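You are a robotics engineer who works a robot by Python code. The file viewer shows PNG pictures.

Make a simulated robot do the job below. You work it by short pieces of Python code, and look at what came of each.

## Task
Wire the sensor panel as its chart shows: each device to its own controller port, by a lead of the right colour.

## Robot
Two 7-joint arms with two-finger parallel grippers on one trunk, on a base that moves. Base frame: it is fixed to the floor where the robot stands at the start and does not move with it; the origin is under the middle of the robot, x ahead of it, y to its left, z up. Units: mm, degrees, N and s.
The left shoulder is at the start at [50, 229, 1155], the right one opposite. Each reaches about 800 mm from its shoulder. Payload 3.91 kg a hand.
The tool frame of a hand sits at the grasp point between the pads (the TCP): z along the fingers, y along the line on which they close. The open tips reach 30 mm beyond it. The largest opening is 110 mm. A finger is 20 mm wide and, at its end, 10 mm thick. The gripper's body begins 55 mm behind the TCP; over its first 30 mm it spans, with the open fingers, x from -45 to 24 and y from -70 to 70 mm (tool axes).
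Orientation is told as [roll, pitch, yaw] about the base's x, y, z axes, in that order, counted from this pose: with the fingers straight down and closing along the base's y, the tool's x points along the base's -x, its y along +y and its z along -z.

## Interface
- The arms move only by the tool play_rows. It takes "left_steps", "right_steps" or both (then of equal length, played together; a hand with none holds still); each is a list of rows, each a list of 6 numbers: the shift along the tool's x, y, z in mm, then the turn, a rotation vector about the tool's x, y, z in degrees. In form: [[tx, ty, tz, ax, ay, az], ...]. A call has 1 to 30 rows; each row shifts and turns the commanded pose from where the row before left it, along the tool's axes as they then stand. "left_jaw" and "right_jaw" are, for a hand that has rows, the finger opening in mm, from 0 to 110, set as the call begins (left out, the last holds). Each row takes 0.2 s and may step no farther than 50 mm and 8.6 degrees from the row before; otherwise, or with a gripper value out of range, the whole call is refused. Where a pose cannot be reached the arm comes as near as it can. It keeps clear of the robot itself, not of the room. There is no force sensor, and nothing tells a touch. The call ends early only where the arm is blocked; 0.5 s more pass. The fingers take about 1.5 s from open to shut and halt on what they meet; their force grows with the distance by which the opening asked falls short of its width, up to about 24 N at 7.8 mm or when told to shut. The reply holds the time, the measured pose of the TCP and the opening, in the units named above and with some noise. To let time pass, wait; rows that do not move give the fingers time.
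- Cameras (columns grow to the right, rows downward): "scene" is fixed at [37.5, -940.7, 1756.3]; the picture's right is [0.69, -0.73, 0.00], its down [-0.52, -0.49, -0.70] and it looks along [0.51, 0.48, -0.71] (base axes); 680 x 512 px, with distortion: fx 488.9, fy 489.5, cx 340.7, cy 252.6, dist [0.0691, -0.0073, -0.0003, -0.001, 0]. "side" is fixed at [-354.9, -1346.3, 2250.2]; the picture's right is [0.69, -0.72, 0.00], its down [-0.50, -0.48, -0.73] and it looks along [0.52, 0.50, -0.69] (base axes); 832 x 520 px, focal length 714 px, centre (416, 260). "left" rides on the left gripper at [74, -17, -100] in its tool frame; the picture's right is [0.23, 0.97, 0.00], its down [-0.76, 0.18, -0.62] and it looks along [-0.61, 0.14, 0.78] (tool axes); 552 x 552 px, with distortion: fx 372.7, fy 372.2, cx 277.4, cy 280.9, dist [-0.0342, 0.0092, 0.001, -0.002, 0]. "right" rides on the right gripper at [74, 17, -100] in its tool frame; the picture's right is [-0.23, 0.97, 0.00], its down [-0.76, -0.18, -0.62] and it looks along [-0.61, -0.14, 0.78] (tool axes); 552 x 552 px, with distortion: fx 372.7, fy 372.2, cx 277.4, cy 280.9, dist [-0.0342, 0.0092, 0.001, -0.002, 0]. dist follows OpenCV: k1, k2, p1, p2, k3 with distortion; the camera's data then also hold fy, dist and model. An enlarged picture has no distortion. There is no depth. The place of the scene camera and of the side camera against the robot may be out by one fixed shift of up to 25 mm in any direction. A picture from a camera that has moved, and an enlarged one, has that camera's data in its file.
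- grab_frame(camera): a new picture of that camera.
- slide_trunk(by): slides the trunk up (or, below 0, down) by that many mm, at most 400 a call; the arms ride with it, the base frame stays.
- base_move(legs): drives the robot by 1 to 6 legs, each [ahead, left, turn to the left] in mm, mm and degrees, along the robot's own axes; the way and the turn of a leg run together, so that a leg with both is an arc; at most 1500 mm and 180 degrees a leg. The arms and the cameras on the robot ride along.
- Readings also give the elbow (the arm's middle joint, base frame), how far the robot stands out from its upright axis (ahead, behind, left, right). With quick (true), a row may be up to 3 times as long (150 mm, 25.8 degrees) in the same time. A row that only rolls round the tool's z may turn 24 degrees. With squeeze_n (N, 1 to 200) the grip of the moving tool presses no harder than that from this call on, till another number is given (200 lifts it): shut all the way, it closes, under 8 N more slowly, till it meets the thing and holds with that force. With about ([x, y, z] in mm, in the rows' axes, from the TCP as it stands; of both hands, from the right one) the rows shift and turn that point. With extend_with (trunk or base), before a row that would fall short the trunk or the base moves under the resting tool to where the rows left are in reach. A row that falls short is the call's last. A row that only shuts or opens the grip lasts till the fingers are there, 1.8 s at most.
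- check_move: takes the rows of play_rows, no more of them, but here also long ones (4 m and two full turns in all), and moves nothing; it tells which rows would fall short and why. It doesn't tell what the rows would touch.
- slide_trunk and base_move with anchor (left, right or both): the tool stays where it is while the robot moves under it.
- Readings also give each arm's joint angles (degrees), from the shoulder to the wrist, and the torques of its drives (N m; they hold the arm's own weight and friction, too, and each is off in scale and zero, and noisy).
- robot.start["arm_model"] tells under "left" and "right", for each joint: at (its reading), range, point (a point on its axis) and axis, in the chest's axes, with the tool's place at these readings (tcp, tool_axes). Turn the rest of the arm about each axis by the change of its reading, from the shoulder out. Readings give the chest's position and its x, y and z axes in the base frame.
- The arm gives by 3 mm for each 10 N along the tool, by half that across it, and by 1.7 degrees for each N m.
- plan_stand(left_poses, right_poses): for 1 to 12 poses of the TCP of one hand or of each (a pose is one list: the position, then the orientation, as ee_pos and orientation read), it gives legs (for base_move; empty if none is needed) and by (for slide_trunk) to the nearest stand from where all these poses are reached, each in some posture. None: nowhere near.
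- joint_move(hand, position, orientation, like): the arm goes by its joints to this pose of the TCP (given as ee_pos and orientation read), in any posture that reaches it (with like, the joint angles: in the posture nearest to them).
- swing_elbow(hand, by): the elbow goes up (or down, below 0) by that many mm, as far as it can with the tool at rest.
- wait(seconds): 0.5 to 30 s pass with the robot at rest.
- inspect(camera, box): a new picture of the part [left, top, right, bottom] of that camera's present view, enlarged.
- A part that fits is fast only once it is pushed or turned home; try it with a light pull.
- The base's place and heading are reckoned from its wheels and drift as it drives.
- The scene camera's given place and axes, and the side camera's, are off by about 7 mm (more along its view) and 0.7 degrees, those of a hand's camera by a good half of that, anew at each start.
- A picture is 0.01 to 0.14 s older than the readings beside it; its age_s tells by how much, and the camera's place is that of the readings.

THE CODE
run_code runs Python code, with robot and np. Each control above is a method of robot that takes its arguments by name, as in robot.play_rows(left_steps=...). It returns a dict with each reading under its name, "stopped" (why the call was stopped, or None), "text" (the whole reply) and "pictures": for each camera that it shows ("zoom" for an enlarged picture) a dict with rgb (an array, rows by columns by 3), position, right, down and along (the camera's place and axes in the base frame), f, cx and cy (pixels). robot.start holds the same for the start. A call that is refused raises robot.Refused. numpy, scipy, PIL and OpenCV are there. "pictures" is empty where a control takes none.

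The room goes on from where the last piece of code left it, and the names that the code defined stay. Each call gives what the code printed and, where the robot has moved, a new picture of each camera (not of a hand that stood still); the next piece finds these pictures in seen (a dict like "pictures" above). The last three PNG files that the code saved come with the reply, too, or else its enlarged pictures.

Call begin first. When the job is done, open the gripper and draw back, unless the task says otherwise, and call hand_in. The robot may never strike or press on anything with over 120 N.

Request:
begin()

```text
The code runs in /workdir/runs/start0.
time_s: 0.0
left_ee_pos: [351.7, -31.7, 1326.5]
left_orientation: [0.0, 0.0, 0.0]
left_width: 110.1
left_joint angles: [134.9, 2.2, -81.3, 64.4, 129.7, -115.2, 75.1]
left_joint torques: [10.28, 3.43, 3.86, -2.96, -0.04, 0.0, -0.1]
left_elbow: [267.9, 221.6, 1378.1]
right_ee_pos: [210.9, -282.4, 1352.7]
right_orientation: [0.2, 0.0, 0.1]
right_width: 109.7
right_joint angles: [20.5, 143.4, 26.2, 99.6, -22.5, 115.2, -150.3]
right_joint torques: [1.59, 4.9, 2.45, -5.49, 0.03, -0.01, -0.03]
right_elbow: [-20.6, -407.4, 1398.2]
trunk travel left (down, up): [-375.0, 128.0]
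robot x, y, heading: [-0.0, -0.5, -0.1]
stands out: [396.0, 295.0, 295.0, 480.0]
chest position: [0.6, -0.5, 1155.5]
chest axes: [[1.0, 0.0, 0.0], [0.0, 1.0, 0.0], [0.0, 0.0, 1.0]]
at 0 s; pictures: scene, right, left, side
```

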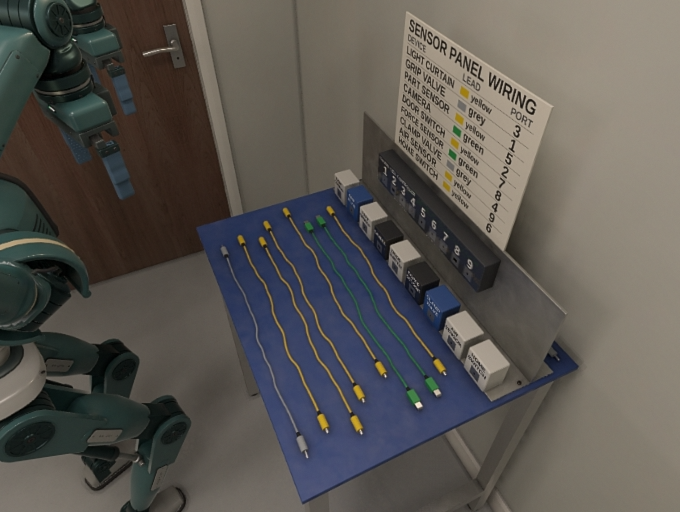

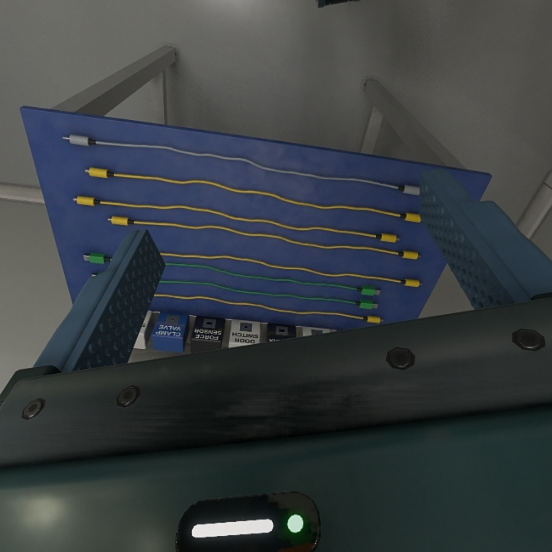

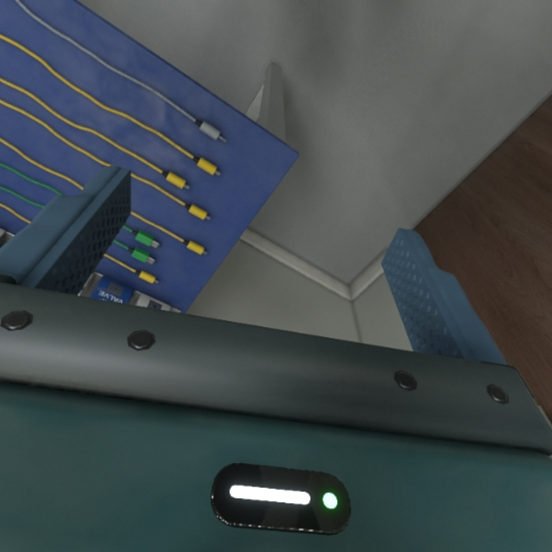

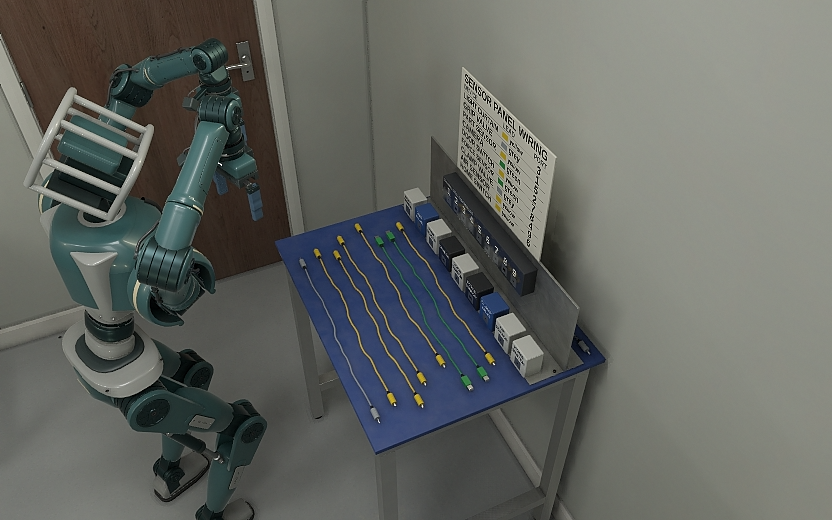

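```python
import numpy as np, cv2
from PIL import Image
print(robot.start.keys())
print(robot.start['arm_model'])
def save(p,name): Image.fromarray(np.asarray(p['rgb']).astype(np.uint8)).save(name)
r=robot.inspect(camera='scene',box=[380,0,580,260]); save(r['pictures']['zoom'],'a.png')
print({k:v for k,v in r['pictures']['zoom'].items() if k!='rgb'}, r['pictures']['zoom']['rgb'].shape)
r=robot.inspect(camera='scene',box=[320,130,460,290]); save(r['pictures']['zoom'],'b.png')
r=robot.inspect(camera='scene',box=[400,230,600,420]); save(r['pictures']['zoom'],'c.png')
print(r['text'])
```

```text
dict_keys(['stopped', 'text', 'time_s', 'left_ee_pos', 'left_orientation', 'left_width', 'left_joint angles', 'left_joint torques', 'left_elbow', 'right_ee_pos', 'right_orientation', 'right_width', 'right_joint angles', 'right_joint torques', 'right_elbow', 'trunk travel left (down, up)', 'robot x, y, heading', 'stands out', 'chest position', 'chest axes', 'pictures', 'arm_model'])
{'left': {'at': [134.91, 2.16, -81.26, 64.44, 129.74, -115.17, 75.12], 'range': [[-66.0, 170.0], [-23.0, 147.0], [-147.0, 147.0], [2.0, 144.0], [-164.0, 164.0], [-115.0, 115.0], [-172.0, 172.0]], 'point': [[50.0, 164.6, 0.0], [50.0, 229.0, 0.0], [115.8, 232.5, 65.6], [267.8, 220.9, 221.4], [303.6, 146.2, 273.8], [351.0, -32.3, 360.5], [351.0, -32.3, 305.5]], 'axis': [[0.0, -1.0, 0.0], [-0.706, 0.0, 0.7082], [-0.7077, -0.0377, -0.7055], [0.7018, -0.1519, -0.696], [-0.2324, 0.8747, -0.4252], [-0.9665, -0.2567, -0.0001], [0.0, 0.0, 1.0]], 'slides': [False, False, False, False, False, False, False], 'tcp': [351.0, -32.3, 170.5], 'tool_axes': [[-1.0, 0.0001, 0.0], [0.0001, 1.0, 0.0], [0.0, 0.0, -1.0]]}, 'right': {'at': [20.48, 143.44, 26.16, 99.58, -22.53, 115.16, -150.32], 'range': [[-66.0, 170.0], [-23.0, 147.0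], [-147.0, 147.0], [2.0, 144.0], [-164.0, 164.0], [-115.0, 115.0], [-172.0, 172.0]], 'point': [[50.0, -164.6, 0.0], [50.0, -229.0, 0.0], [23.9, -284.4, 70.0], [-22.2, -406.6, 244.5], [50.2, -374.1, 302.2], [210.3, -282.6, 389.3], [210.5, -282.6, 334.3]], 'axis': [[0.0, -1.0, 0.0], [-0.9368, 0.0, -0.3499], [-0.2811, -0.5956, 0.7525], [-0.6001, 0.721, 0.3465], [0.7852, 0.4483, 0.4271], [-0.4958, 0.8684, 0.0], [0.0018, 0.0011, -1.0]], 'slides': [False, False, False, False, False, False, False], 'tcp': [210.7, -282.4, 199.3], 'tool_axes': [[-1.0, -0.0007, -0.0018], [-0.0007, 1.0, 0.0011], [0.0018, 0.0011, -1.0]]}}
{'position': array([  37.5, -940.7, 1756.3]), 'right': array([ 0.6862, -0.7275,  0.    ]), 'down': array([-0.5184, -0.489 , -0.7015]), 'along': array([ 0.5103,  0.4814, -0.7126]), 'f': 983.0, 'cx': 63.7, 'cy': 498.3, 'age_s': 0.067} (513, 680, 3)
2.72 times; it has an f, cx and cy of its own
at 0 s; pictures: a.png, b.png, c.png
```

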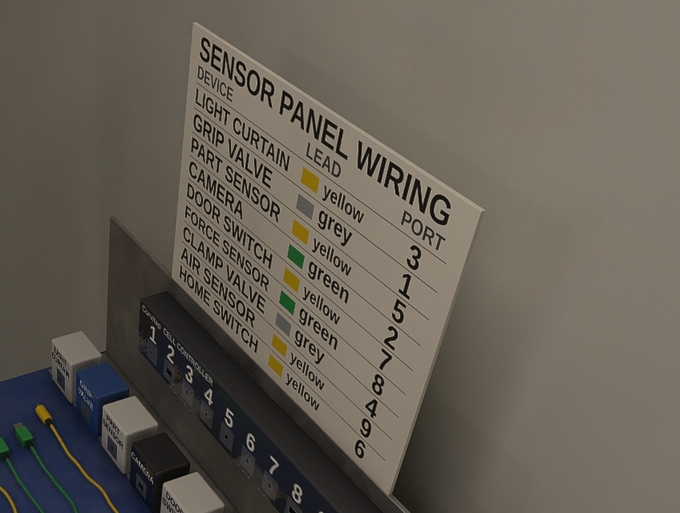

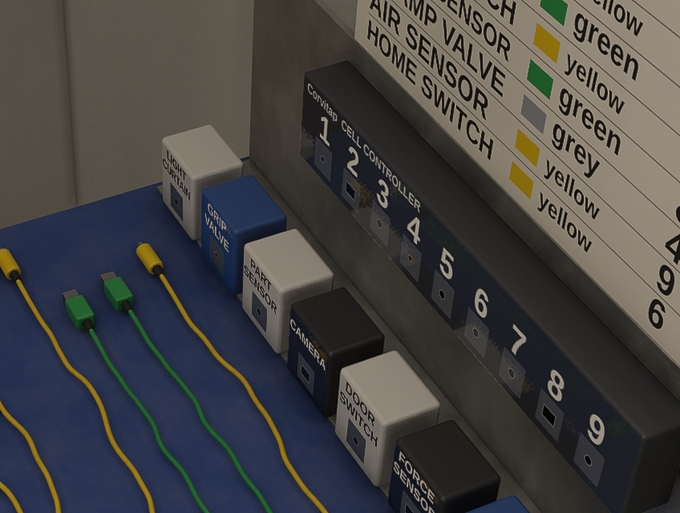

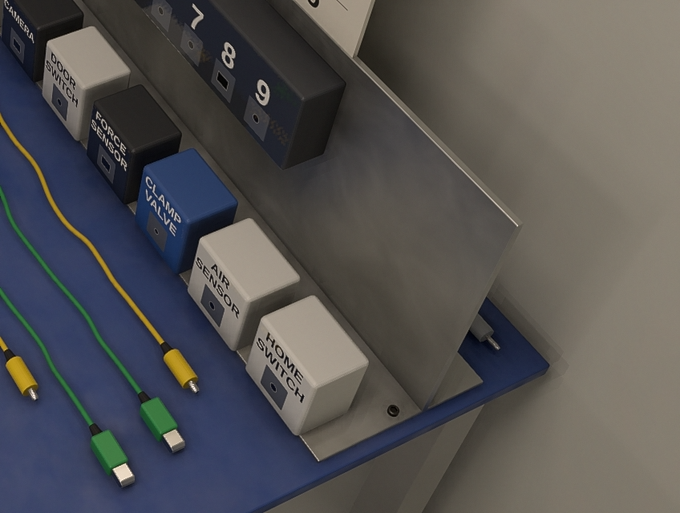

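```python
r=robot.inspect(camera='side',box=[520,280,640,400]); save(r['pictures']['zoom'],'a.png')
r=robot.inspect(camera='scene',box=[280,340,460,480]); save(r['pictures']['zoom'],'b.png')
r=robot.inspect(camera='scene',box=[200,170,360,290]); save(r['pictures']['zoom'],'c.png')
for k,p in robot.start['pictures'].items(): print(k,{k:v for k,v in p.items() if k!='rgb'})
```

```text
scene {'position': array([  37.5, -940.7, 1756.3]), 'right': array([ 0.6862, -0.7275,  0.    ]), 'down': array([-0.5184, -0.489 , -0.7015]), 'along': array([ 0.5103,  0.4814, -0.7126]), 'f': 488.9, 'cx': 340.7, 'cy': 252.6, 'fy': 489.5, 'dist': array([ 0.0691, -0.0073, -0.0003, -0.001 ,  0.    ]), 'model': 'radial', 'age_s': 0.067}
right {'position': array([ 137.2, -266. , 1454.6]), 'right': array([0.2262, 0.9741, 0.0016]), 'down': array([ 0.7609, -0.1777,  0.624 ]), 'along': array([ 0.6081, -0.1399, -0.7814]), 'f': 372.7, 'cx': 277.4, 'cy': 280.9, 'fy': 372.2, 'dist': array([-0.0342,  0.0092,  0.001 , -0.002 ,  0.    ]), 'model': 'radial', 'age_s': 0.042}
left {'position': array([ 277.5,  -49.5, 1425.7]), 'right': array([-0.228 ,  0.9737,  0.0013]), 'down': array([0.7615, 0.1774, 0.6234]), 'along': array([ 0.6068,  0.1431, -0.7818]), 'f': 372.7, 'cx': 277.4, 'cy': 280.9, 'fy': 372.2, 'dist': array([-0.0342,  0.0092,  0.001 , -0.002 ,  0.    ]), 'model': 'radial', 'age_s': 0.026}
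side {'position': array([ -354.9, -1346.3,  2250.2]), 'right': array([ 0.6924, -0.7215,  0.    ]), 'down': array([-0.4952, -0.4752, -0.7273]), 'along': array([ 0.5248,  0.5036, -0.6863]), 'f': 714.3, 'cx': 416.0, 'cy': 260.0, 'age_s': 0.071}
at 0 s; pictures: a.png, b.png, c.png
```

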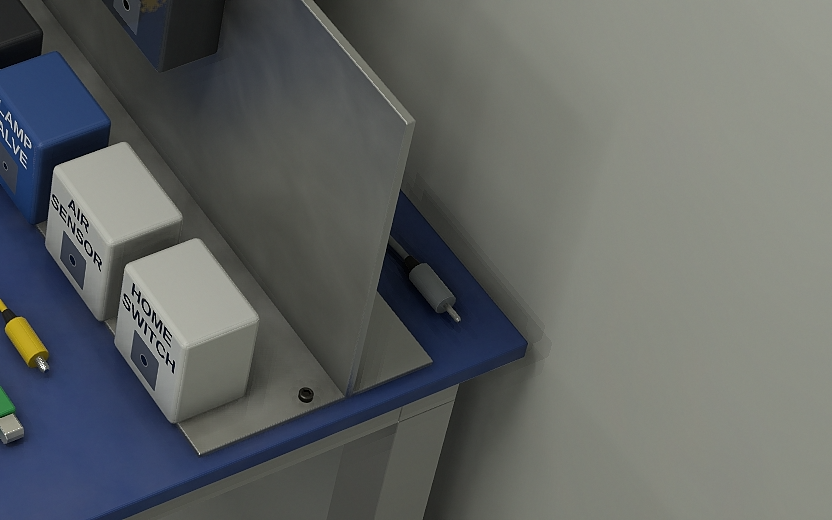

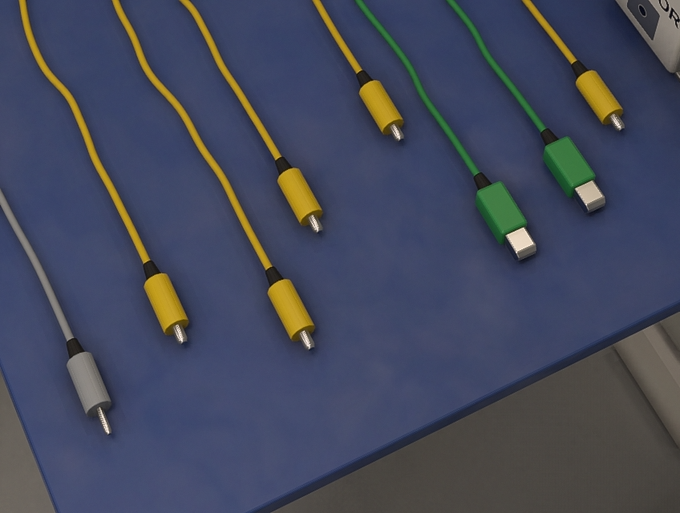

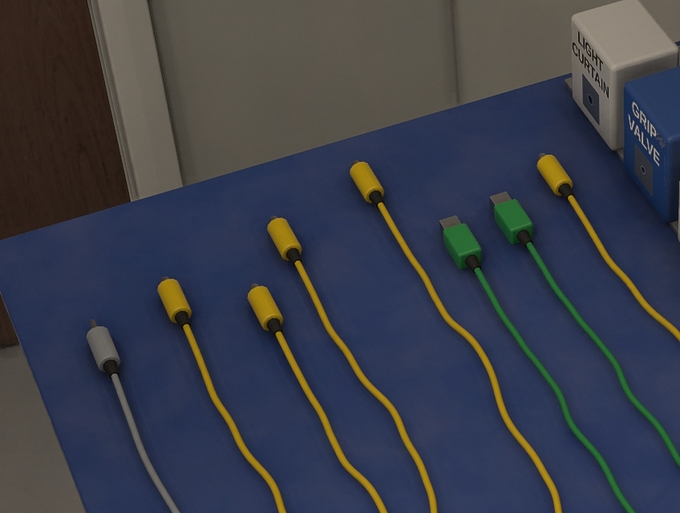

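```python
import numpy as np, cv2, pickle
from scipy.spatial.transform import Rotation as Rot
np.set_printoptions(precision=1,suppress=True,linewidth=150)
def ray(p,u,v):
    fx=p['f']; fy=p.get('fy',fx)
    if 'dist' in p and p['dist'] is not None:
        K=np.array([[fx,0,p['cx']],[0,fy,p['cy']],[0,0,1.]])
        x,y=cv2.undistortPoints(np.array([[[u,v]]],float),K,np.array(p['dist'],float))[0,0]
    else: x,y=(u-p['cx'])/fx,(v-p['cy'])/fy
    d=np.array(p['right'])*x+np.array(p['down'])*y+np.array(p['along'])
    return np.array(p['position'],float),d/np.linalg.norm(d)
def proj(p,X):
    X=np.atleast_2d(np.array(X,float))-np.array(p['position'])
    c=np.stack([X@np.array(p['right']),X@np.array(p['down']),X@np.array(p['along'])],1)
    fx=p['f']; fy=p.get('fy',fx)
    K=np.array([[fx,0,p['cx']],[0,fy,p['cy']],[0,0,1.]])
    uv,_=cv2.projectPoints(c,np.zeros(3),np.zeros(3),K,np.array(p.get('dist',np.zeros(5)),float))
    return uv[:,0,:].squeeze()
def tri(obs):
    A=np.zeros((3,3));b=np.zeros(3);rs=[]
    for p,u,v in obs:
        o,d=ray(p,u,v);M=np.eye(3)-np.outer(d,d);A+=M;b+=M@o;rs.append((o,d))
    X=np.linalg.solve(A,b)
    return X,np.array([np.linalg.norm(np.cross(X-o,d)) for o,d in rs])
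def onz(p,u,v,z):
    o,d=ray(p,u,v);return o+d*(z-o[2])/d[2]
def onplane(p,u,v,P,n):
    o,d=ray(p,u,v);return o+d*((np.array(P)-o)@n)/(d@n)
S=robot.start['pictures']
for nm,obs in {'near-left corner':[('scene',197,227),('side',276,241),('right',491,174),('left',299,154)],
 'near-right corner':[('scene',302,499),('side',377,450),('right',21,107)],
 'far-right':[('scene',578,365),('side',606,359)],
 'grey L':[('scene',225,251),('side',303,264),('right',411,190),('left',210,130)],
 'grey R':[('scene',302,443),('side',375,413),('right',79,140)],
 'y1 R':[('scene',323,422),('side',391,398),('right',98,173)],
 'y5 L':[('scene',330,210),('side',400,226),('right',373,319),('left',147,277)],
 'plate top R':[('scene',567,313),('side',579,308)],
 'plate top L':[('scene',364,112),('side',431,137)],
 'chart TL':[('scene',406,12),('side',462,67)],
 'chart TR':[('scene',553,106),('side',556,156)],
 }.items():
    print(nm,*tri([(S[c],u,v) for c,u,v in obs]))
```

```text
near-left corner [480.7  34.4 843.4] [12.4 11.1 14.8  8.5]
near-right corner [ 201.6 -684.4  849.5] [ 8.   8.5 15.9]
far-right [ 765.  -916.7  875.5] [1.1 1.1]
grey L [ 471.5 -106.   853.3] [11.5  7.1 11.5  7.8]
grey R [ 264.3 -617.6  859.4] [ 8.6  6.4 13.7]
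y1 R [ 320.  -616.2  859. ] [ 8.6  6.8 12.4]
y5 L [ 777.7 -191.4  852.1] [ 8.2  8.9 11.2  6.8]
plate top R [ 658.  -867.6 1104.5] [0.5 0.5]
plate top L [ 941.4 -168.2 1086.1] [4.3 4.3]
chart TL [ 892.  -312.2 1381.7] [3.5 3.5]
chart TR [ 720.6 -714.4 1396.3] [2.2 2.2]
at 0 s; pictures: none, as the robot has not moved
```

```python
AM=robot.start['arm_model']
R0=np.diag([-1.,1,-1])
def o2R(o): return Rot.from_euler('xyz',o,degrees=True).as_matrix()@R0
def R2o(R): return Rot.from_matrix(R@R0.T).as_euler('xyz',degrees=True)
def fk(h,q,all=False):
    m=AM[h]; R=np.eye(3); t=np.zeros(3); pts=[];axs=[]
    for i in range(7):
        a=np.array(m['axis'][i]);a=a/np.linalg.norm(a);p=np.array(m['point'][i])
        pts.append(R@p+t);axs.append(R@a)
        Ri=Rot.from_rotvec(a*np.radians(q[i]-m['at'][i])).as_matrix()
        t=R@(p-Ri@p)+t; R=R@Ri
    T=np.array(m['tool_axes']).T
    P=R@np.array(m['tcp'])+t
    if all: return P,R@T,np.array(pts),np.array(axs)
    return P,R@T
for h in ['left','right']:
    P,R,pts,axs=fk(h,np.zeros(7),True); print(h,P,R,pts,axs,sep='\n')
```

```text
left
[  49.9  228.9 -800. ]
[[-1.  0.  0.]
 [ 0.  1. -0.]
 [-0. -0. -1.]]
[[  50.   164.6    0. ]
 [  50.   229.     0. ]
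 [  50.   229.   -93. ]
 [  70.   229.  -310. ]
 [  50.   229.  -406. ]
 [  49.9  228.9 -610. ]
 [  49.9  228.9 -665. ]]
[[ 0. -1.  0.]
 [ 1.  0.  0.]
 [-0. -0.  1.]
 [ 0. -1.  0.]
 [ 0.  0.  1.]
 [-0. -1.  0.]
 [-0.  0.  1.]]
right
[  49.9 -229.  -800.1]
[[-1.  0. -0.]
 [ 0.  1. -0.]
 [ 0. -0. -1.]]
[[  50.  -164.6    0. ]
 [  50.  -229.     0. ]
 [  50.  -229.   -93. ]
 [  70.  -229.  -310.1]
 [  50.  -229.  -406.1]
 [  50.  -229.1 -610.1]
 [  49.9 -229.  -665.1]]
[[ 0. -1.  0.]
 [-1.  0. -0.]
 [-0. -0. -1.]
 [-0. -1.  0.]
 [-0. -0. -1.]
 [-0. -1.  0.]
 [-0. -0. -1.]]
at 0 s; pictures: none, as the robot has not moved
```

```python
from scipy.optimize import least_squares
ST=dict(robot.start)
def upd(r):
    for k,v in r.items():
        if k not in('pictures',): ST[k]=v
    if r.get('stopped'): print('STOPPED:',r['stopped'])
    return r
def pose(h): return np.array(ST[h+'_ee_pos'],float),o2R(ST[h+'_orientation'])
def chest(): return np.array(ST['chest position'],float),np.array(ST['chest axes'],float).T
def chestR():
    return Rot.from_euler('z',ST['robot x, y, heading'][2],degrees=True).as_matrix()
def ik(h,P,R,q0=None,c=None,w=0.02,qn=None):
    cp,cR=c if c is not None else (chest()[0],chestR())
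    Pc=cR.T@(np.array(P)-cp);Rc=cR.T@R
    rg=np.array(AM[h]['range']);
    if qn is None: qn=np.array([20,35,0,80,0,0,0.])
    def res(q):
        p,r=fk(h,q)
        return np.r_[p-Pc,200*Rot.from_matrix(r@Rc.T).as_rotvec(),w*(q-qn)*np.array([.3,1,.5,.3,.3,.5,.2])]
    q0=np.clip(qn if q0 is None else q0,rg[:,0]+3,rg[:,1]-3)
    s=least_squares(res,q0,bounds=(rg[:,0]+2,rg[:,1]-2))
    return s.x,np.linalg.norm(s.fun[:6])
def status():
    for h in ['left','right']:
        print(h,np.array(ST[h+'_ee_pos']),np.array(ST[h+'_orientation']),'w',ST[h+'_width'],'q',np.array(ST[h+'_joint angles']),'elb',np.array(ST[h+'_elbow']))
    print('t',ST['time_s'],'base',ST['robot x, y, heading'],'chest',ST['chest position'],ST['stands out'],ST['trunk travel left (down, up)'])
a=np.radians(-21.2); f=np.array([np.cos(a),np.sin(a)]); l=np.array([-f[1],f[0]])
tgt=np.array([341,-325])-400*f; print(tgt)
r=upd(robot.base_move(legs=[[tgt[0],tgt[1],0],[0,0,-21.2]])); print(r['text'])
```

```text
[ -31.9 -180.4]
time_s: 3.2
left_ee_pos: [282.1, -341.0, 1325.8]
left_orientation: [0.1, 0.0, -21.8]
left_width: 110.1
left_joint angles: [134.9, 2.1, -81.3, 64.4, 129.7, -115.2, 75.1]
left_joint torques: [10.03, 3.95, 4.07, -2.74, -0.04, 0.02, -0.08]
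left_elbow: [300.5, -75.9, 1376.6]
right_ee_pos: [59.3, -519.9, 1354.8]
right_orientation: [0.2, -0.2, -21.7]
right_width: 109.7
right_joint angles: [20.5, 143.4, 26.2, 99.6, -22.5, 115.1, -150.3]
right_joint torques: [1.42, 5.25, 2.45, -5.42, 0.01, -0.02, -0.04]
right_elbow: [-202.2, -548.1, 1398.6]
trunk travel left (down, up): [-375.0, 128.0]
robot x, y, heading: [-30.0, -180.1, -21.8]
stands out: [396.0, 295.0, 295.0, 480.0]
chest position: [-30.7, -179.0, 1155.5]
chest axes: [[0.9286, -0.3711, 0.0003], [0.3711, 0.9286, 0.0005], [-0.0004, -0.0003, 1.0]]
at 3 s; pictures: scene, right, left, side
```

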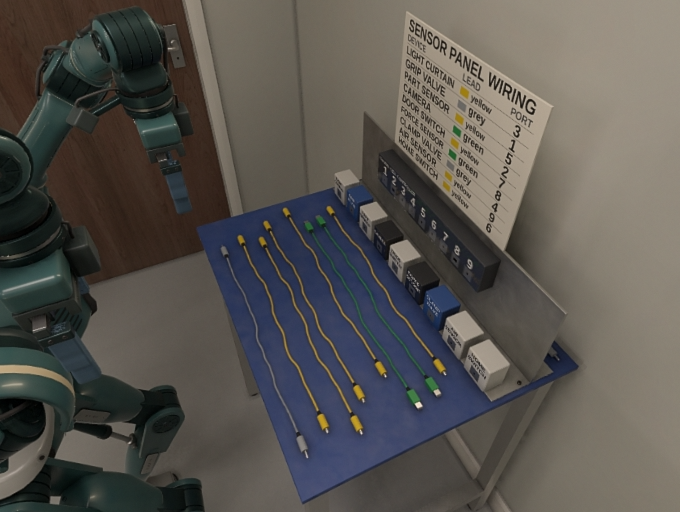

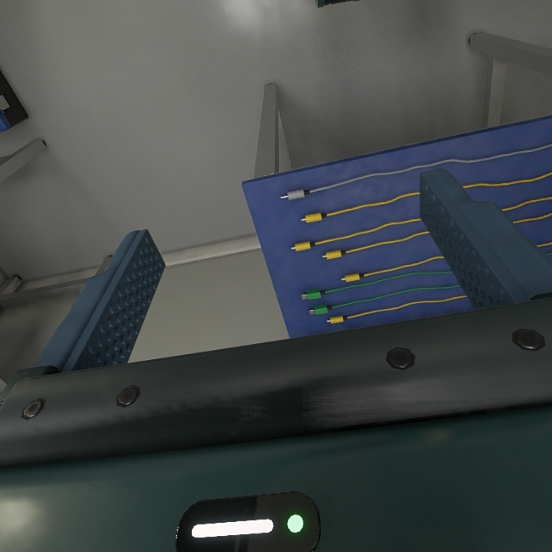

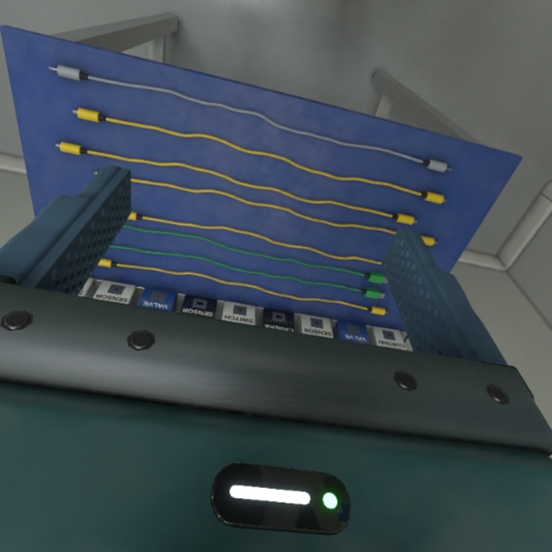

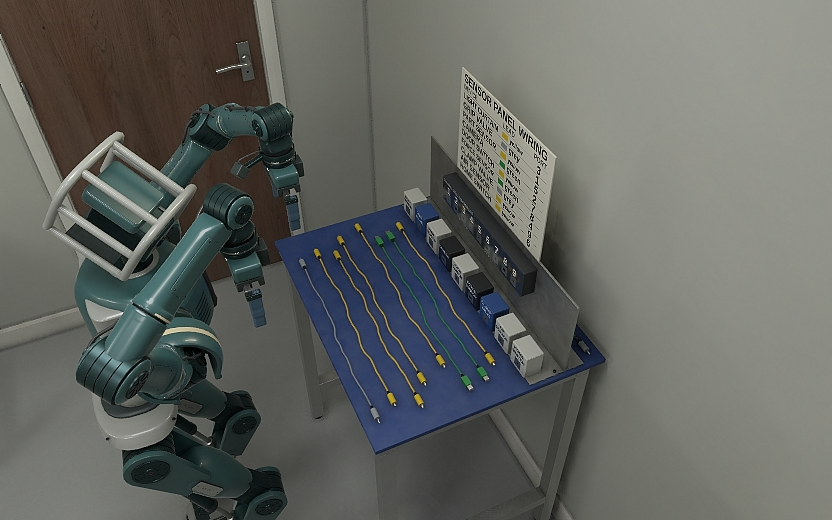

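```python
TA=-21.2; TO=np.array([341,-325,0.])
def TR(): return Rot.from_euler('z',TA,degrees=True).as_matrix()
def t2b(p): return TO+TR()@np.array(p,float)
def b2t(p): return (np.array(p,float)-TO)@TR()
def ori(tilt=0,yaw=0,roll=0): return o2R([roll,-tilt,yaw+TA])
def jm(h,P,R,q=None):
    if q is None:
        q,e=ik(h,P,R); print('ik',q,round(e,2))
    r=upd(robot.joint_move(hand=h,position=[float(x) for x in P],orientation=[float(x) for x in R2o(R)],like=[float(x) for x in q])); return r
for h,L in [('right',-200),('left',200)]:
    for tilt in (0,20,30):
        for F,z in [(50,1120),(50,880),(330,880),(380,1000)]:
            q,e=ik(h,t2b([F,L,z]),ori(tilt)); print(h,tilt,F,z,q,round(e,1))
```

```text
right 0 50 1120 [  96.5   41.7  -70.3   97.7   98.7 -113.    58. ] 0.0
right 0 50 880 [  45.2   35.4  -45.5  102.8   57.  -109.2   46.8] 0.0
right 0 330 880 [ 78.9  -1.2 -28.5   7.5  27.5 -74.8   4.2] 56.1
right 0 380 1000 [ 89.2  -0.7 -34.3   7.5  33.8 -78.2   4.4] 88.7
right 20 50 1120 [  83.2   43.7  -53.1  113.7   78.7 -113.    60.9] 0.0
right 20 50 880 [  31.4   36.   -36.8  117.3   36.4 -101.2   45. ] 0.0
right 20 330 880 [ 77.1  -2.6  -9.2   7.5   7.2 -62.7   3.5] 10.6
right 20 380 1000 [ 87.6  -1.8 -19.3   7.5  17.8 -66.9   3.8] 42.4
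right 30 50 1120 [  76.    43.6  -45.9  121.3   67.8 -113.    60.4] 0.0
right 30 50 880 [ 22.7  34.4 -32.1 122.8  24.4 -95.7  42.2] 0.0
right 30 330 880 [ 65.5   4.  -27.7  31.6  21.2 -64.1  11.1] 0.0
right 30 380 1000 [ 86.6  -2.4 -11.2   7.5   9.2 -60.4   3.6] 20.3
left 0 50 1120 [  96.7   43.1  -70.3   98.9   99.2 -113.    59.1] 0.0
left 0 50 880 [  44.1   36.3  -44.4  104.    57.  -109.5   47.7] 0.0
left 0 330 880 [ 78.7  -0.6 -20.6   7.5  19.9 -75.7   3.9] 52.6
left 0 380 1000 [ 88.9  -0.2 -25.8   7.5  25.4 -79.2   4.1] 85.2
left 20 50 1120 [  83.5   45.1  -53.3  114.8   79.4 -113.    62.1] 0.0
left 20 50 880 [  30.1   36.6  -35.6  118.3   36.1 -101.7   45.7] 0.0
left 20 330 880 [ 77.1  -1.7  -7.9   7.5   6.1 -63.4   3.7] 6.9
left 20 380 1000 [ 87.7  -0.9 -16.9   7.5  15.4 -67.7   3.9] 38.8
left 30 50 1120 [  76.3   45.   -46.1  122.3   68.6 -113.    61.7] 0.0
left 30 50 880 [ 21.5  34.8 -30.9 123.7  24.  -96.2  42.7] 0.0
left 30 330 880 [ 64.    6.3 -29.1  35.5  22.4 -65.7  12.8] 0.0
left 30 380 1000 [ 86.7  -1.5  -9.6   7.5   7.6 -61.2   3.7] 16.6
at 3 s; pictures: none, as the robot has not moved
```

```python
r=jm('right',t2b([100,-220,1100]),ori(30)); status()
r=jm('left',t2b([100,220,1100]),ori(30)); status()
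```

```text
ik [  67.3   39.2  -38.6  112.3   56.7 -112.2   47.5] 0.0
left [ 282.6 -340.5 1325.7] [  0.    0.  -21.8] w 110.1 q [ 134.9    2.2  -81.3   64.5  129.8 -115.1   75.1] elb [ 301.9  -74.1 1379. ]
right [ 354.7 -565.3 1100.5] [ -0.1 -30.1 -21.3] w 109.7 q [ 81.4  48.3 -58.1 112.3  67.5 -99.9  54.6] elb [  51.1 -696.4 1133.8]
t 9.4 base [-30.0, -180.1, -21.8] chest [-30.4, -178.7, 1155.8] [525.0, 295.0, 295.0, 520.0] [-375.0, 128.0]
ik [  66.4   40.1  -37.6  113.4   56.7 -113.    48.3] 0.0
left [ 514.1 -155.3 1100.5] [ -0.1 -30.2 -21.1] w 110.1 q [  80.5   49.4  -57.   113.4   67.3 -100.5   55.2] elb [ 381.8  147.  1130.5]
right [ 354.5 -565.8 1100.3] [ -0.1 -30.1 -21.2] w 109.7 q [ 82.4  48.8 -59.5 112.4  68.  -99.   54.9] elb [  48.6 -695.9 1138.2]
t 11.8 base [-30.0, -180.1, -21.8] chest [-29.5, -180.0, 1155.2] [526.0, 295.0, 525.0, 522.0] [-375.0, 128.0]
at 12 s; pictures: scene, right, left, side
```

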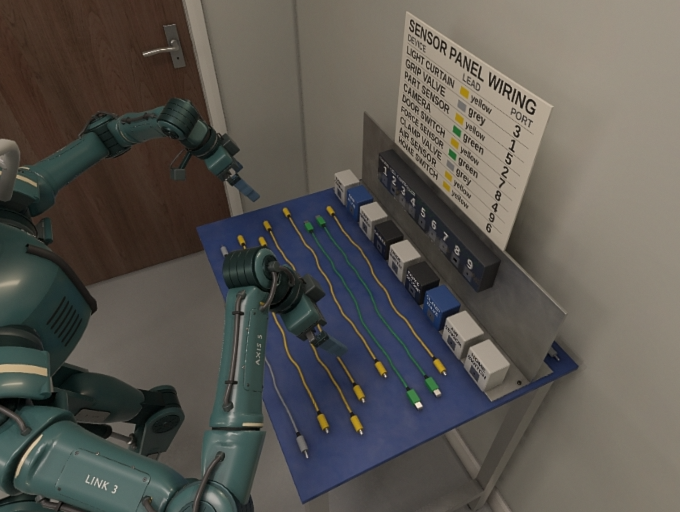

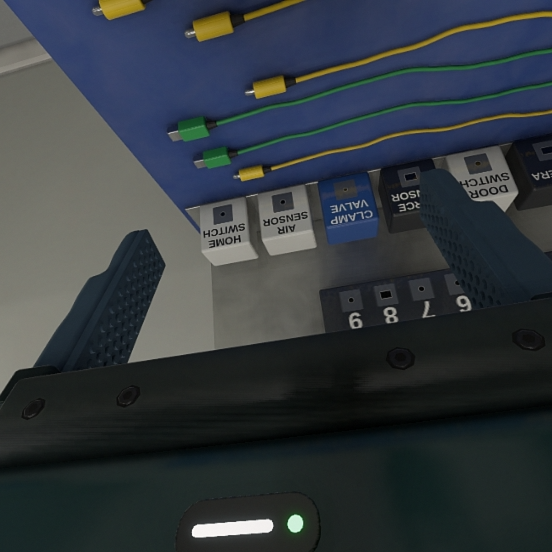

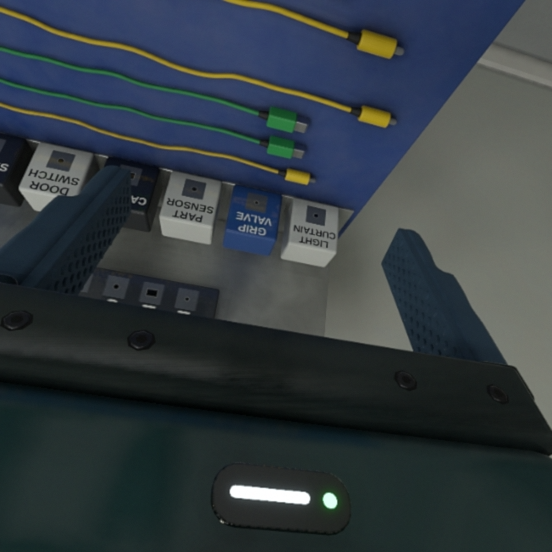

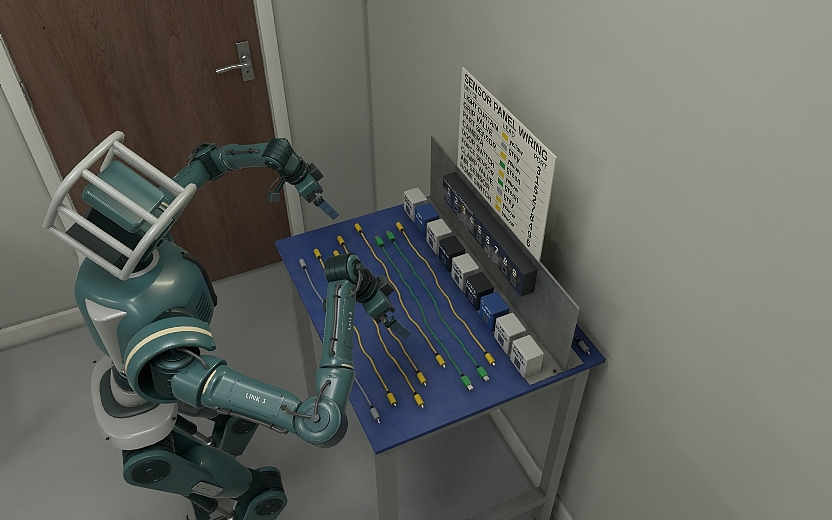

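```python
V1={k:v for k,v in seen.items()}
for nm,obs in {'home':[('scene',475,372),('right',223,214)],
 'door':[('right',478,163),('left',60,160)],
 'port7':[('right',421,289),('scene',447,245)],
 'port9':[('right',350,300),('scene',467,273)],
 'port1':[('left',187,299),('scene',383,180)],
 'light':[('left',316,215),('scene',338,193)],
 'y5R':[('right',251,173),('scene',440,367),('side',489,358)],
 'y5L':[('left',298,177),('scene',330,210),('side',400,226)],
 'grey hidden':[('scene',554,352),('side',585,347)],
 'far-right':[('scene',578,365),('side',606,359)],
 'plate top R':[('scene',567,313),('side',579,308)],
 'plate bot R':[('scene',535,380),('side',564,371)],
 'baseplate FR':[('scene',491,401),('side',530,385),('right',200,229)],
 'chart TL':[('scene',406,12),('side',462,67)],
 'chart TR':[('scene',553,106),('side',556,156)],
 }.items():
    X,e=tri([(V1[c],u,v) for c,u,v in obs]);print(nm,b2t(X),e)
for nm,(u,v) in {'hid plug':(433,287),'corner':(527,343),'plate bottom':(348,396),'baseplate back':(431,361),'baseplate front':(199,455)}.items():
    u2=520+ (u-416)/4.333+60; v2=280+v/4.333
    print(nm,b2t(onz(V1['side'],u2,v2,868 if nm=='hid plug' else 860)))
```

```text
home [ 409.  -328.   870.1] [7.4 7.4]
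door [383.6  -9.4 886.1] [2.4 2.4]
port7 [484.5 -87.9 994.5] [0.8 0.8]
port9 [ 469.4 -182.1  999.6] [3.5 3.5]
port1 [ 460.2  162.8 1008.7] [1.8 1.8]
light [404.4 310.2 880.1] [2.3 2.3]
y5R [ 357.  -273.5  857.5] [8.6 7.  8.3]
y5L [358.4 272.6 865.2] [5.5 3.5 5.3]
grey hidden [ 561.3 -368.2  911.9] [0.7 0.7]
far-right [ 609.3 -398.4  875.5] [1.1 1.1]
plate top R [ 491.8 -391.3 1104.5] [0.5 0.5]
plate bot R [ 484.5 -400.3  903.8] [5.5 5.5]
baseplate FR [ 409.6 -378.9  867.6] [ 6.8  6.9 12.6]
chart TL [ 509.2  211.1 1381.7] [3.5 3.5]
chart TR [ 494.8 -225.9 1396.3] [2.2 2.2]
hid plug [ 587.  -338.1  868. ]
corner [ 616.8 -390.2  860. ]
plate bottom [ 503.1 -378.9  860. ]
baseplate back [ 559.7 -377.9  860. ]
baseplate front [ 405.8 -378.5  860. ]
at 12 s; pictures: none, as the robot has not moved
```

```python
r=upd(robot.base_move(legs=[[100,0,0.5]])); status()
r=robot.inspect(camera='side',box=[60,280,440,520]); save(r['pictures']['zoom'],'a.png')
r=robot.inspect(camera='scene',box=[0,250,340,512]); save(r['pictures']['zoom'],'b.png')
```

```text
left [ 603.9 -188.  1100.9] [  0.  -30.1 -20.6] w 110.1 q [  80.5   49.4  -57.   113.4   67.4 -100.5   55.2] elb [ 470.9  110.8 1132.5]
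right [ 450.4 -598.9 1100.2] [  0.  -30.1 -20.8] w 109.7 q [ 82.4  48.8 -59.5 112.4  68.  -99.   54.9] elb [ 145.1 -729.6 1135.6]
t 13.4 base [61.8, -215.5, -21.2] chest [60.3, -214.4, 1156.1] [525.0, 295.0, 525.0, 522.0] [-376.0, 127.0]
at 13 s; pictures: scene, right, left, side, a.png, b.png
```

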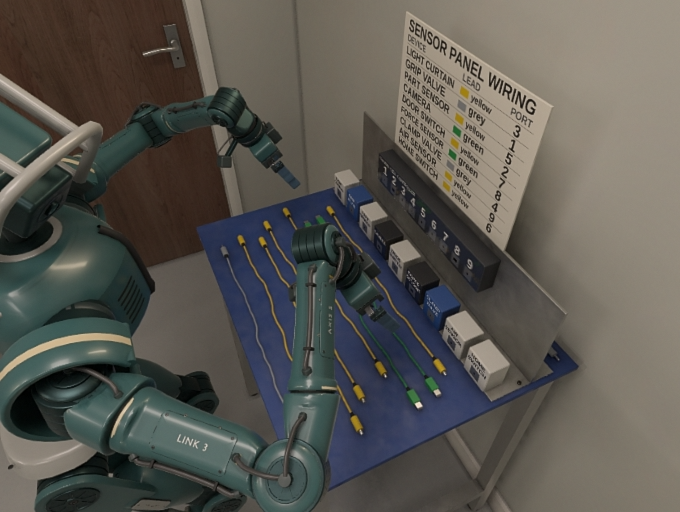

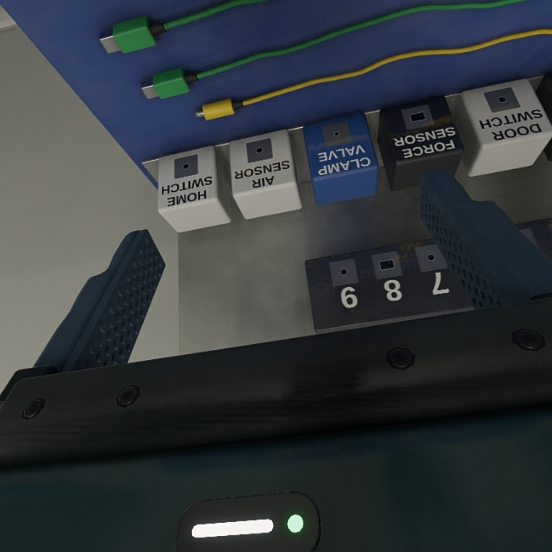

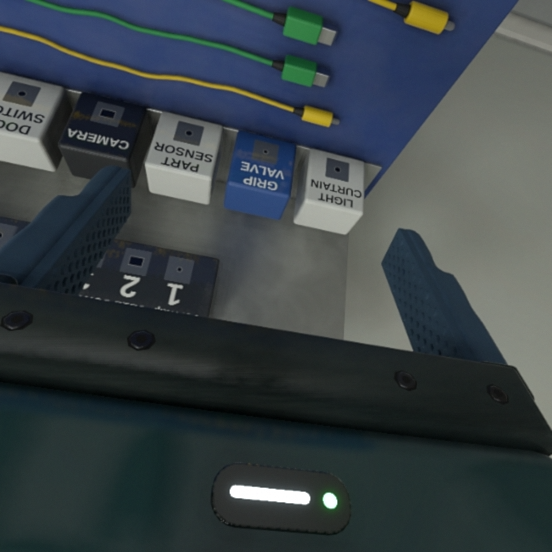

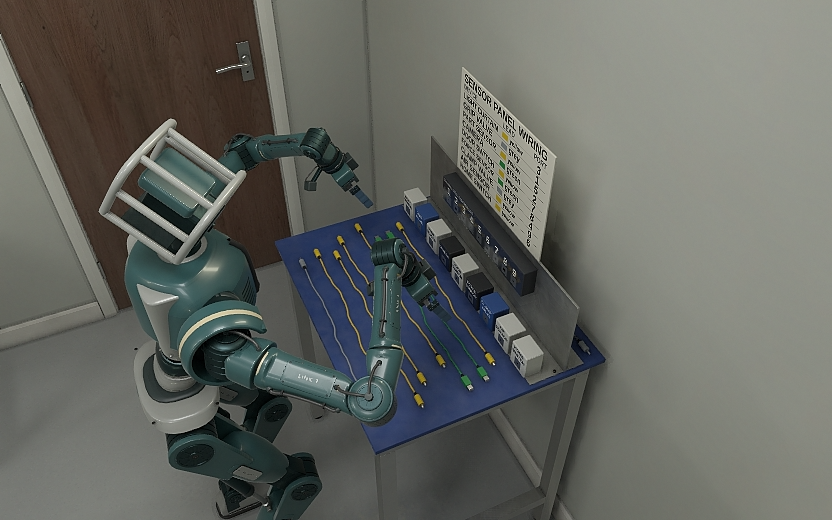

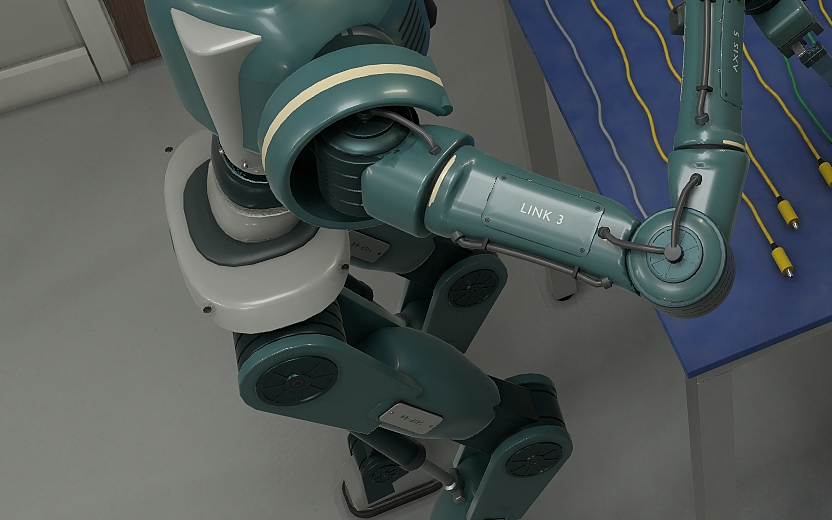

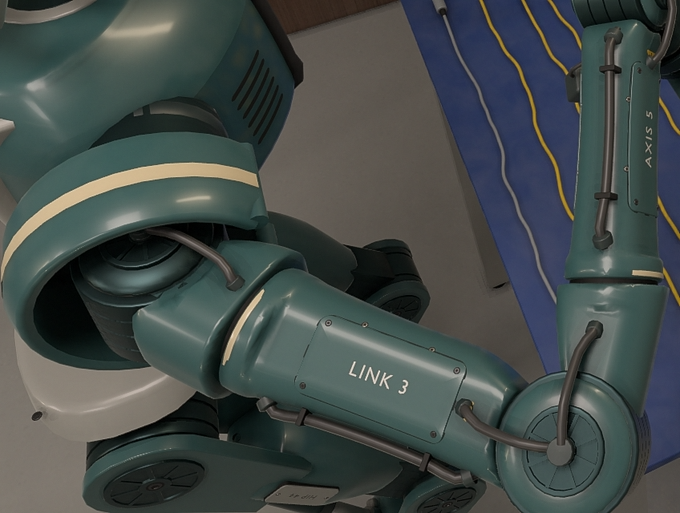

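```python
r=upd(robot.base_move(legs=[[80,0,0]])); status()
def rows_between(P0,Ra,P1,Rb,n):
    rv=Rot.from_matrix(Ra.T@Rb).as_rotvec()/n
    dR=Rot.from_rotvec(rv).as_matrix(); R=Ra.copy(); out=[]
    for i in range(n):
        out.append([float(x) for x in np.r_[R.T@((P1-P0)/n),np.degrees(rv)]]); R=R@dR
    return out
def nsteps(P0,Ra,P1,Rb,v,w):
    return max(1,int(np.ceil(max(np.linalg.norm(P1-P0)/v,np.degrees(np.linalg.norm(Rot.from_matrix(Ra.T@Rb).as_rotvec()))/w))))
def go(left=None,right=None,v=30,w=7,lj=None,rj=None,**kw):
    T={h:t for h,t in (('left',left),('right',right)) if t is not None}
    n=max(nsteps(*pose(h),np.array(t[0],float),t[1],v,w) for h,t in T.items())
    rows={h:rows_between(*pose(h),np.array(t[0],float),t[1],n) for h,t in T.items()}
    for i in range(0,n,30):
        a={h+'_steps':rows[h][i:i+30] for h in T}
        if lj is not None: a['left_jaw']=lj
        if rj is not None: a['right_jaw']=rj
        r=upd(robot.play_rows(**a,**kw))
        if r['stopped']: print(r['text']);break
    for h,t in T.items():
        P,R=pose(h); print(h,'at',b2t(P),'err',(P-t[0])@TR(),np.degrees(Rot.from_matrix(R@t[1].T).as_rotvec()),'w',ST[h+'_width'])
    return r
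r=go(right=(t2b([250,-150,1050]),ori(20)),left=(t2b([250,150,1050]),ori(20)))
print(r['text'], r['pictures'].keys())
```

```text
left [ 679.  -216.5 1099.5] [  0.  -30.1 -20.6] w 110.1 q [  80.5   49.4  -57.   113.4   67.4 -100.5   55.2] elb [ 544.3   82.2 1130.5]
right [ 522.9 -627.5 1099.1] [  0.  -30.1 -20.8] w 109.7 q [ 82.4  48.8 -59.5 112.4  68.  -99.   54.9] elb [ 222.2 -761.2 1137.7]
t 14.8 base [134.9, -242.2, -21.3] chest [133.5, -242.4, 1156.2] [526.0, 295.0, 525.0, 522.0] [-376.0, 127.0]
left at [ 248.8  150.7 1050.2] err [-1.2  0.7  0.2] [ 0.1 -0.3 -0.1] w 110.1
right at [ 249.5 -148.8 1050.2] err [-0.5  1.2  0.2] [-0.3 -0.1 -0. ] w 109.7
time_s: 16.1
left_ee_pos: [627.4, -274.5, 1050.2]
left_orientation: [0.2, -20.2, -21.4]
left_width: 110.1
left_joint angles: [81.4, 39.3, -65.4, 112.8, 71.4, -103.1, 66.4]
left_joint torques: [11.47, 0.62, 6.04, 0.5, -0.44, 0.2, -0.07]
left_elbow: [566.8, 28.8, 1124.9]
right_ee_pos: [519.8, -553.9, 1050.2]
right_orientation: [-0.3, -20.2, -21.1]
right_width: 109.7
right_joint angles: [83.1, 39.6, -67.4, 112.3, 72.3, -101.9, 66.6]
right_joint torques: [12.54, 0.73, 7.43, 0.6, -0.13, 0.14, -0.08]
right_elbow: [262.1, -736.7, 1133.3]
left joints allow a turn about the tool's z of: [240.0, -110.0]
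right joints allow a turn about the tool's z of: [110.0, -240.0]
trunk travel left (down, up): [-376.0, 127.0]
robot x, y, heading: [135.4, -242.4, -21.3]
stands out: [494.0, 295.0, 479.0, 480.0]
chest position: [134.5, -244.7, 1154.5]
chest axes: [[0.9317, -0.3631, -0.0001], [0.3631, 0.9317, 0.0001], [0.0, -0.0001, 1.0]] dict_keys([])
at 16 s; pictures: scene, right, left, side
```

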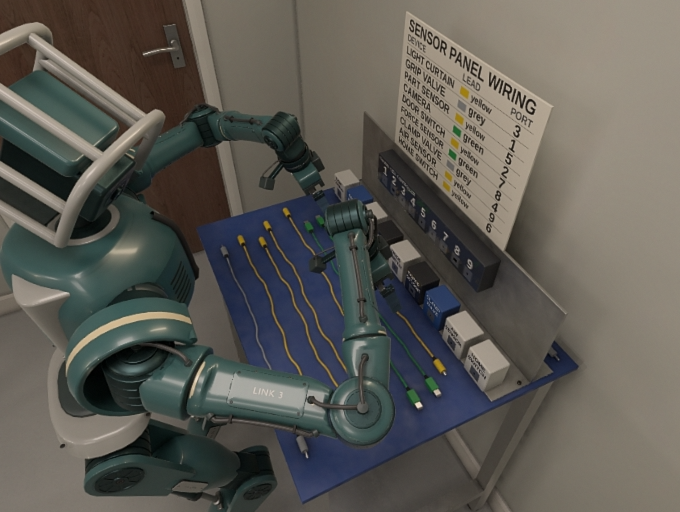

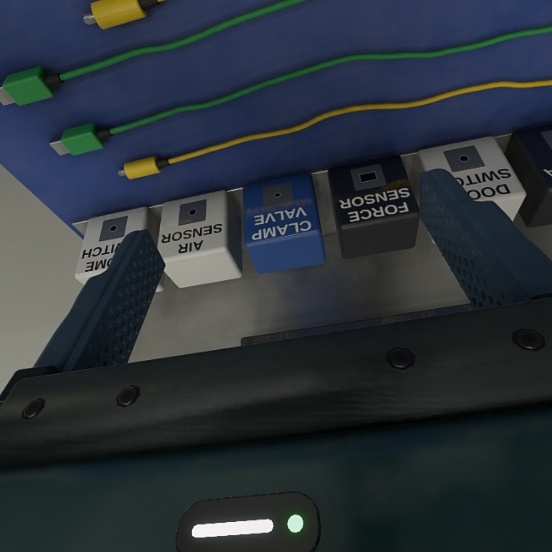

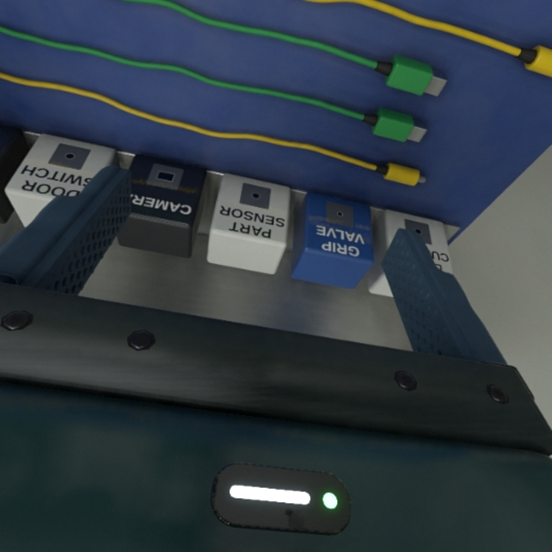

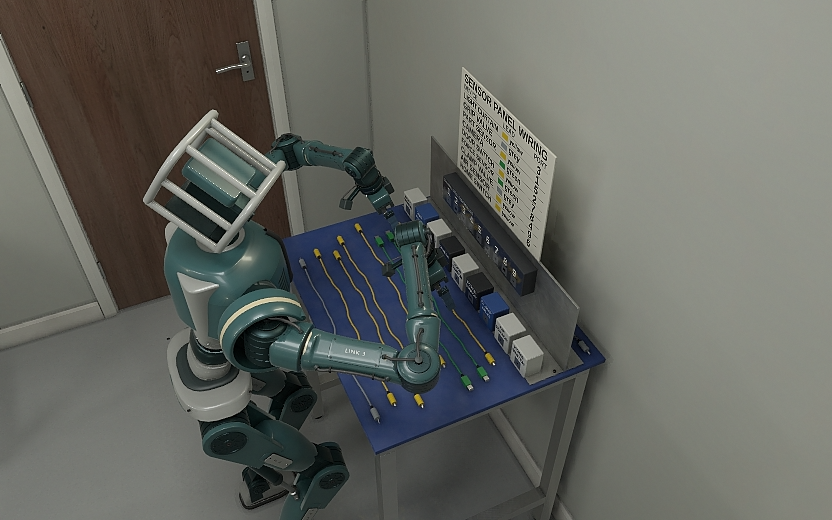

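```python
np.set_printoptions(precision=2,suppress=True,linewidth=160)
for i in range(8):
    r=upd(robot.wait(seconds=0.5)); g=robot.grab_frame(camera='right'); p=g['pictures']['right']
    print(r['time_s'],np.array(r['right_ee_pos']),np.array(r['right_orientation']),np.array(r['chest position']),p['position'],p['along']*100,p['age_s'])
print(g.keys(),g['text'])
r=robot.inspect(camera='right',box=[40,100,180,240]); save(r['pictures']['zoom'],'a.png');print({k:v for k,v in r['pictures']['zoom'].items() if k!='rgb'})
r=robot.inspect(camera='right',box=[240,120,400,280]); save(r['pictures']['zoom'],'b.png')
r=robot.inspect(camera='left',box=[310,40,470,200]); save(r['pictures']['zoom'],'c.png')
```

```text
16.6 [ 520.  -554.  1049.9] [ -0.3 -20.2 -21.1] [ 134.4 -244.5 1154.6] [ 430.4 -503.  1119.5] [ 73.17 -43.64 -52.36] 0.055
17.1 [ 520.  -554.1 1049.8] [ -0.3 -20.2 -21.1] [ 134.4 -244.6 1154.6] [ 430.4 -503.1 1119.4] [ 73.16 -43.64 -52.38] 0.03
17.6 [ 520.  -554.1 1049.8] [ -0.3 -20.2 -21.1] [ 134.4 -244.6 1154.6] [ 430.4 -503.1 1119.4] [ 73.16 -43.65 -52.37] 0.038
18.1 [ 520.  -554.1 1049.9] [ -0.3 -20.2 -21.1] [ 134.4 -244.6 1154.6] [ 430.4 -503.1 1119.4] [ 73.16 -43.64 -52.37] 0.046
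18.6 [ 520.  -554.1 1049.9] [ -0.3 -20.2 -21.1] [ 134.4 -244.6 1154.6] [ 430.4 -503.1 1119.4] [ 73.17 -43.64 -52.37] 0.055
19.1 [ 520.  -554.1 1049.8] [ -0.3 -20.2 -21.1] [ 134.4 -244.6 1154.6] [ 430.4 -503.1 1119.4] [ 73.17 -43.64 -52.37] 0.029
19.6 [ 520.  -554.1 1049.9] [ -0.3 -20.2 -21.1] [ 134.4 -244.6 1154.6] [ 430.4 -503.1 1119.4] [ 73.17 -43.64 -52.37] 0.038
20.1 [ 520.  -554.1 1049.8] [ -0.3 -20.2 -21.1] [ 134.4 -244.6 1154.6] [ 430.4 -503.1 1119.4] [ 73.16 -43.64 -52.37] 0.046
dict_keys(['stopped', 'text', 'taken', 'pictures']) taken
{'position': array([ 430.4, -503.1, 1119.4]), 'right': array([0.55, 0.83, 0.07]), 'down': array([ 0.4 , -0.34,  0.85]), 'along': array([ 0.73, -0.44, -0.52]), 'f': 1433.9, 'cx': 927.0, 'cy': 709.7, 'age_s': 0.046}
at 20 s; pictures: scene, side, a.png, b.png, c.png
```

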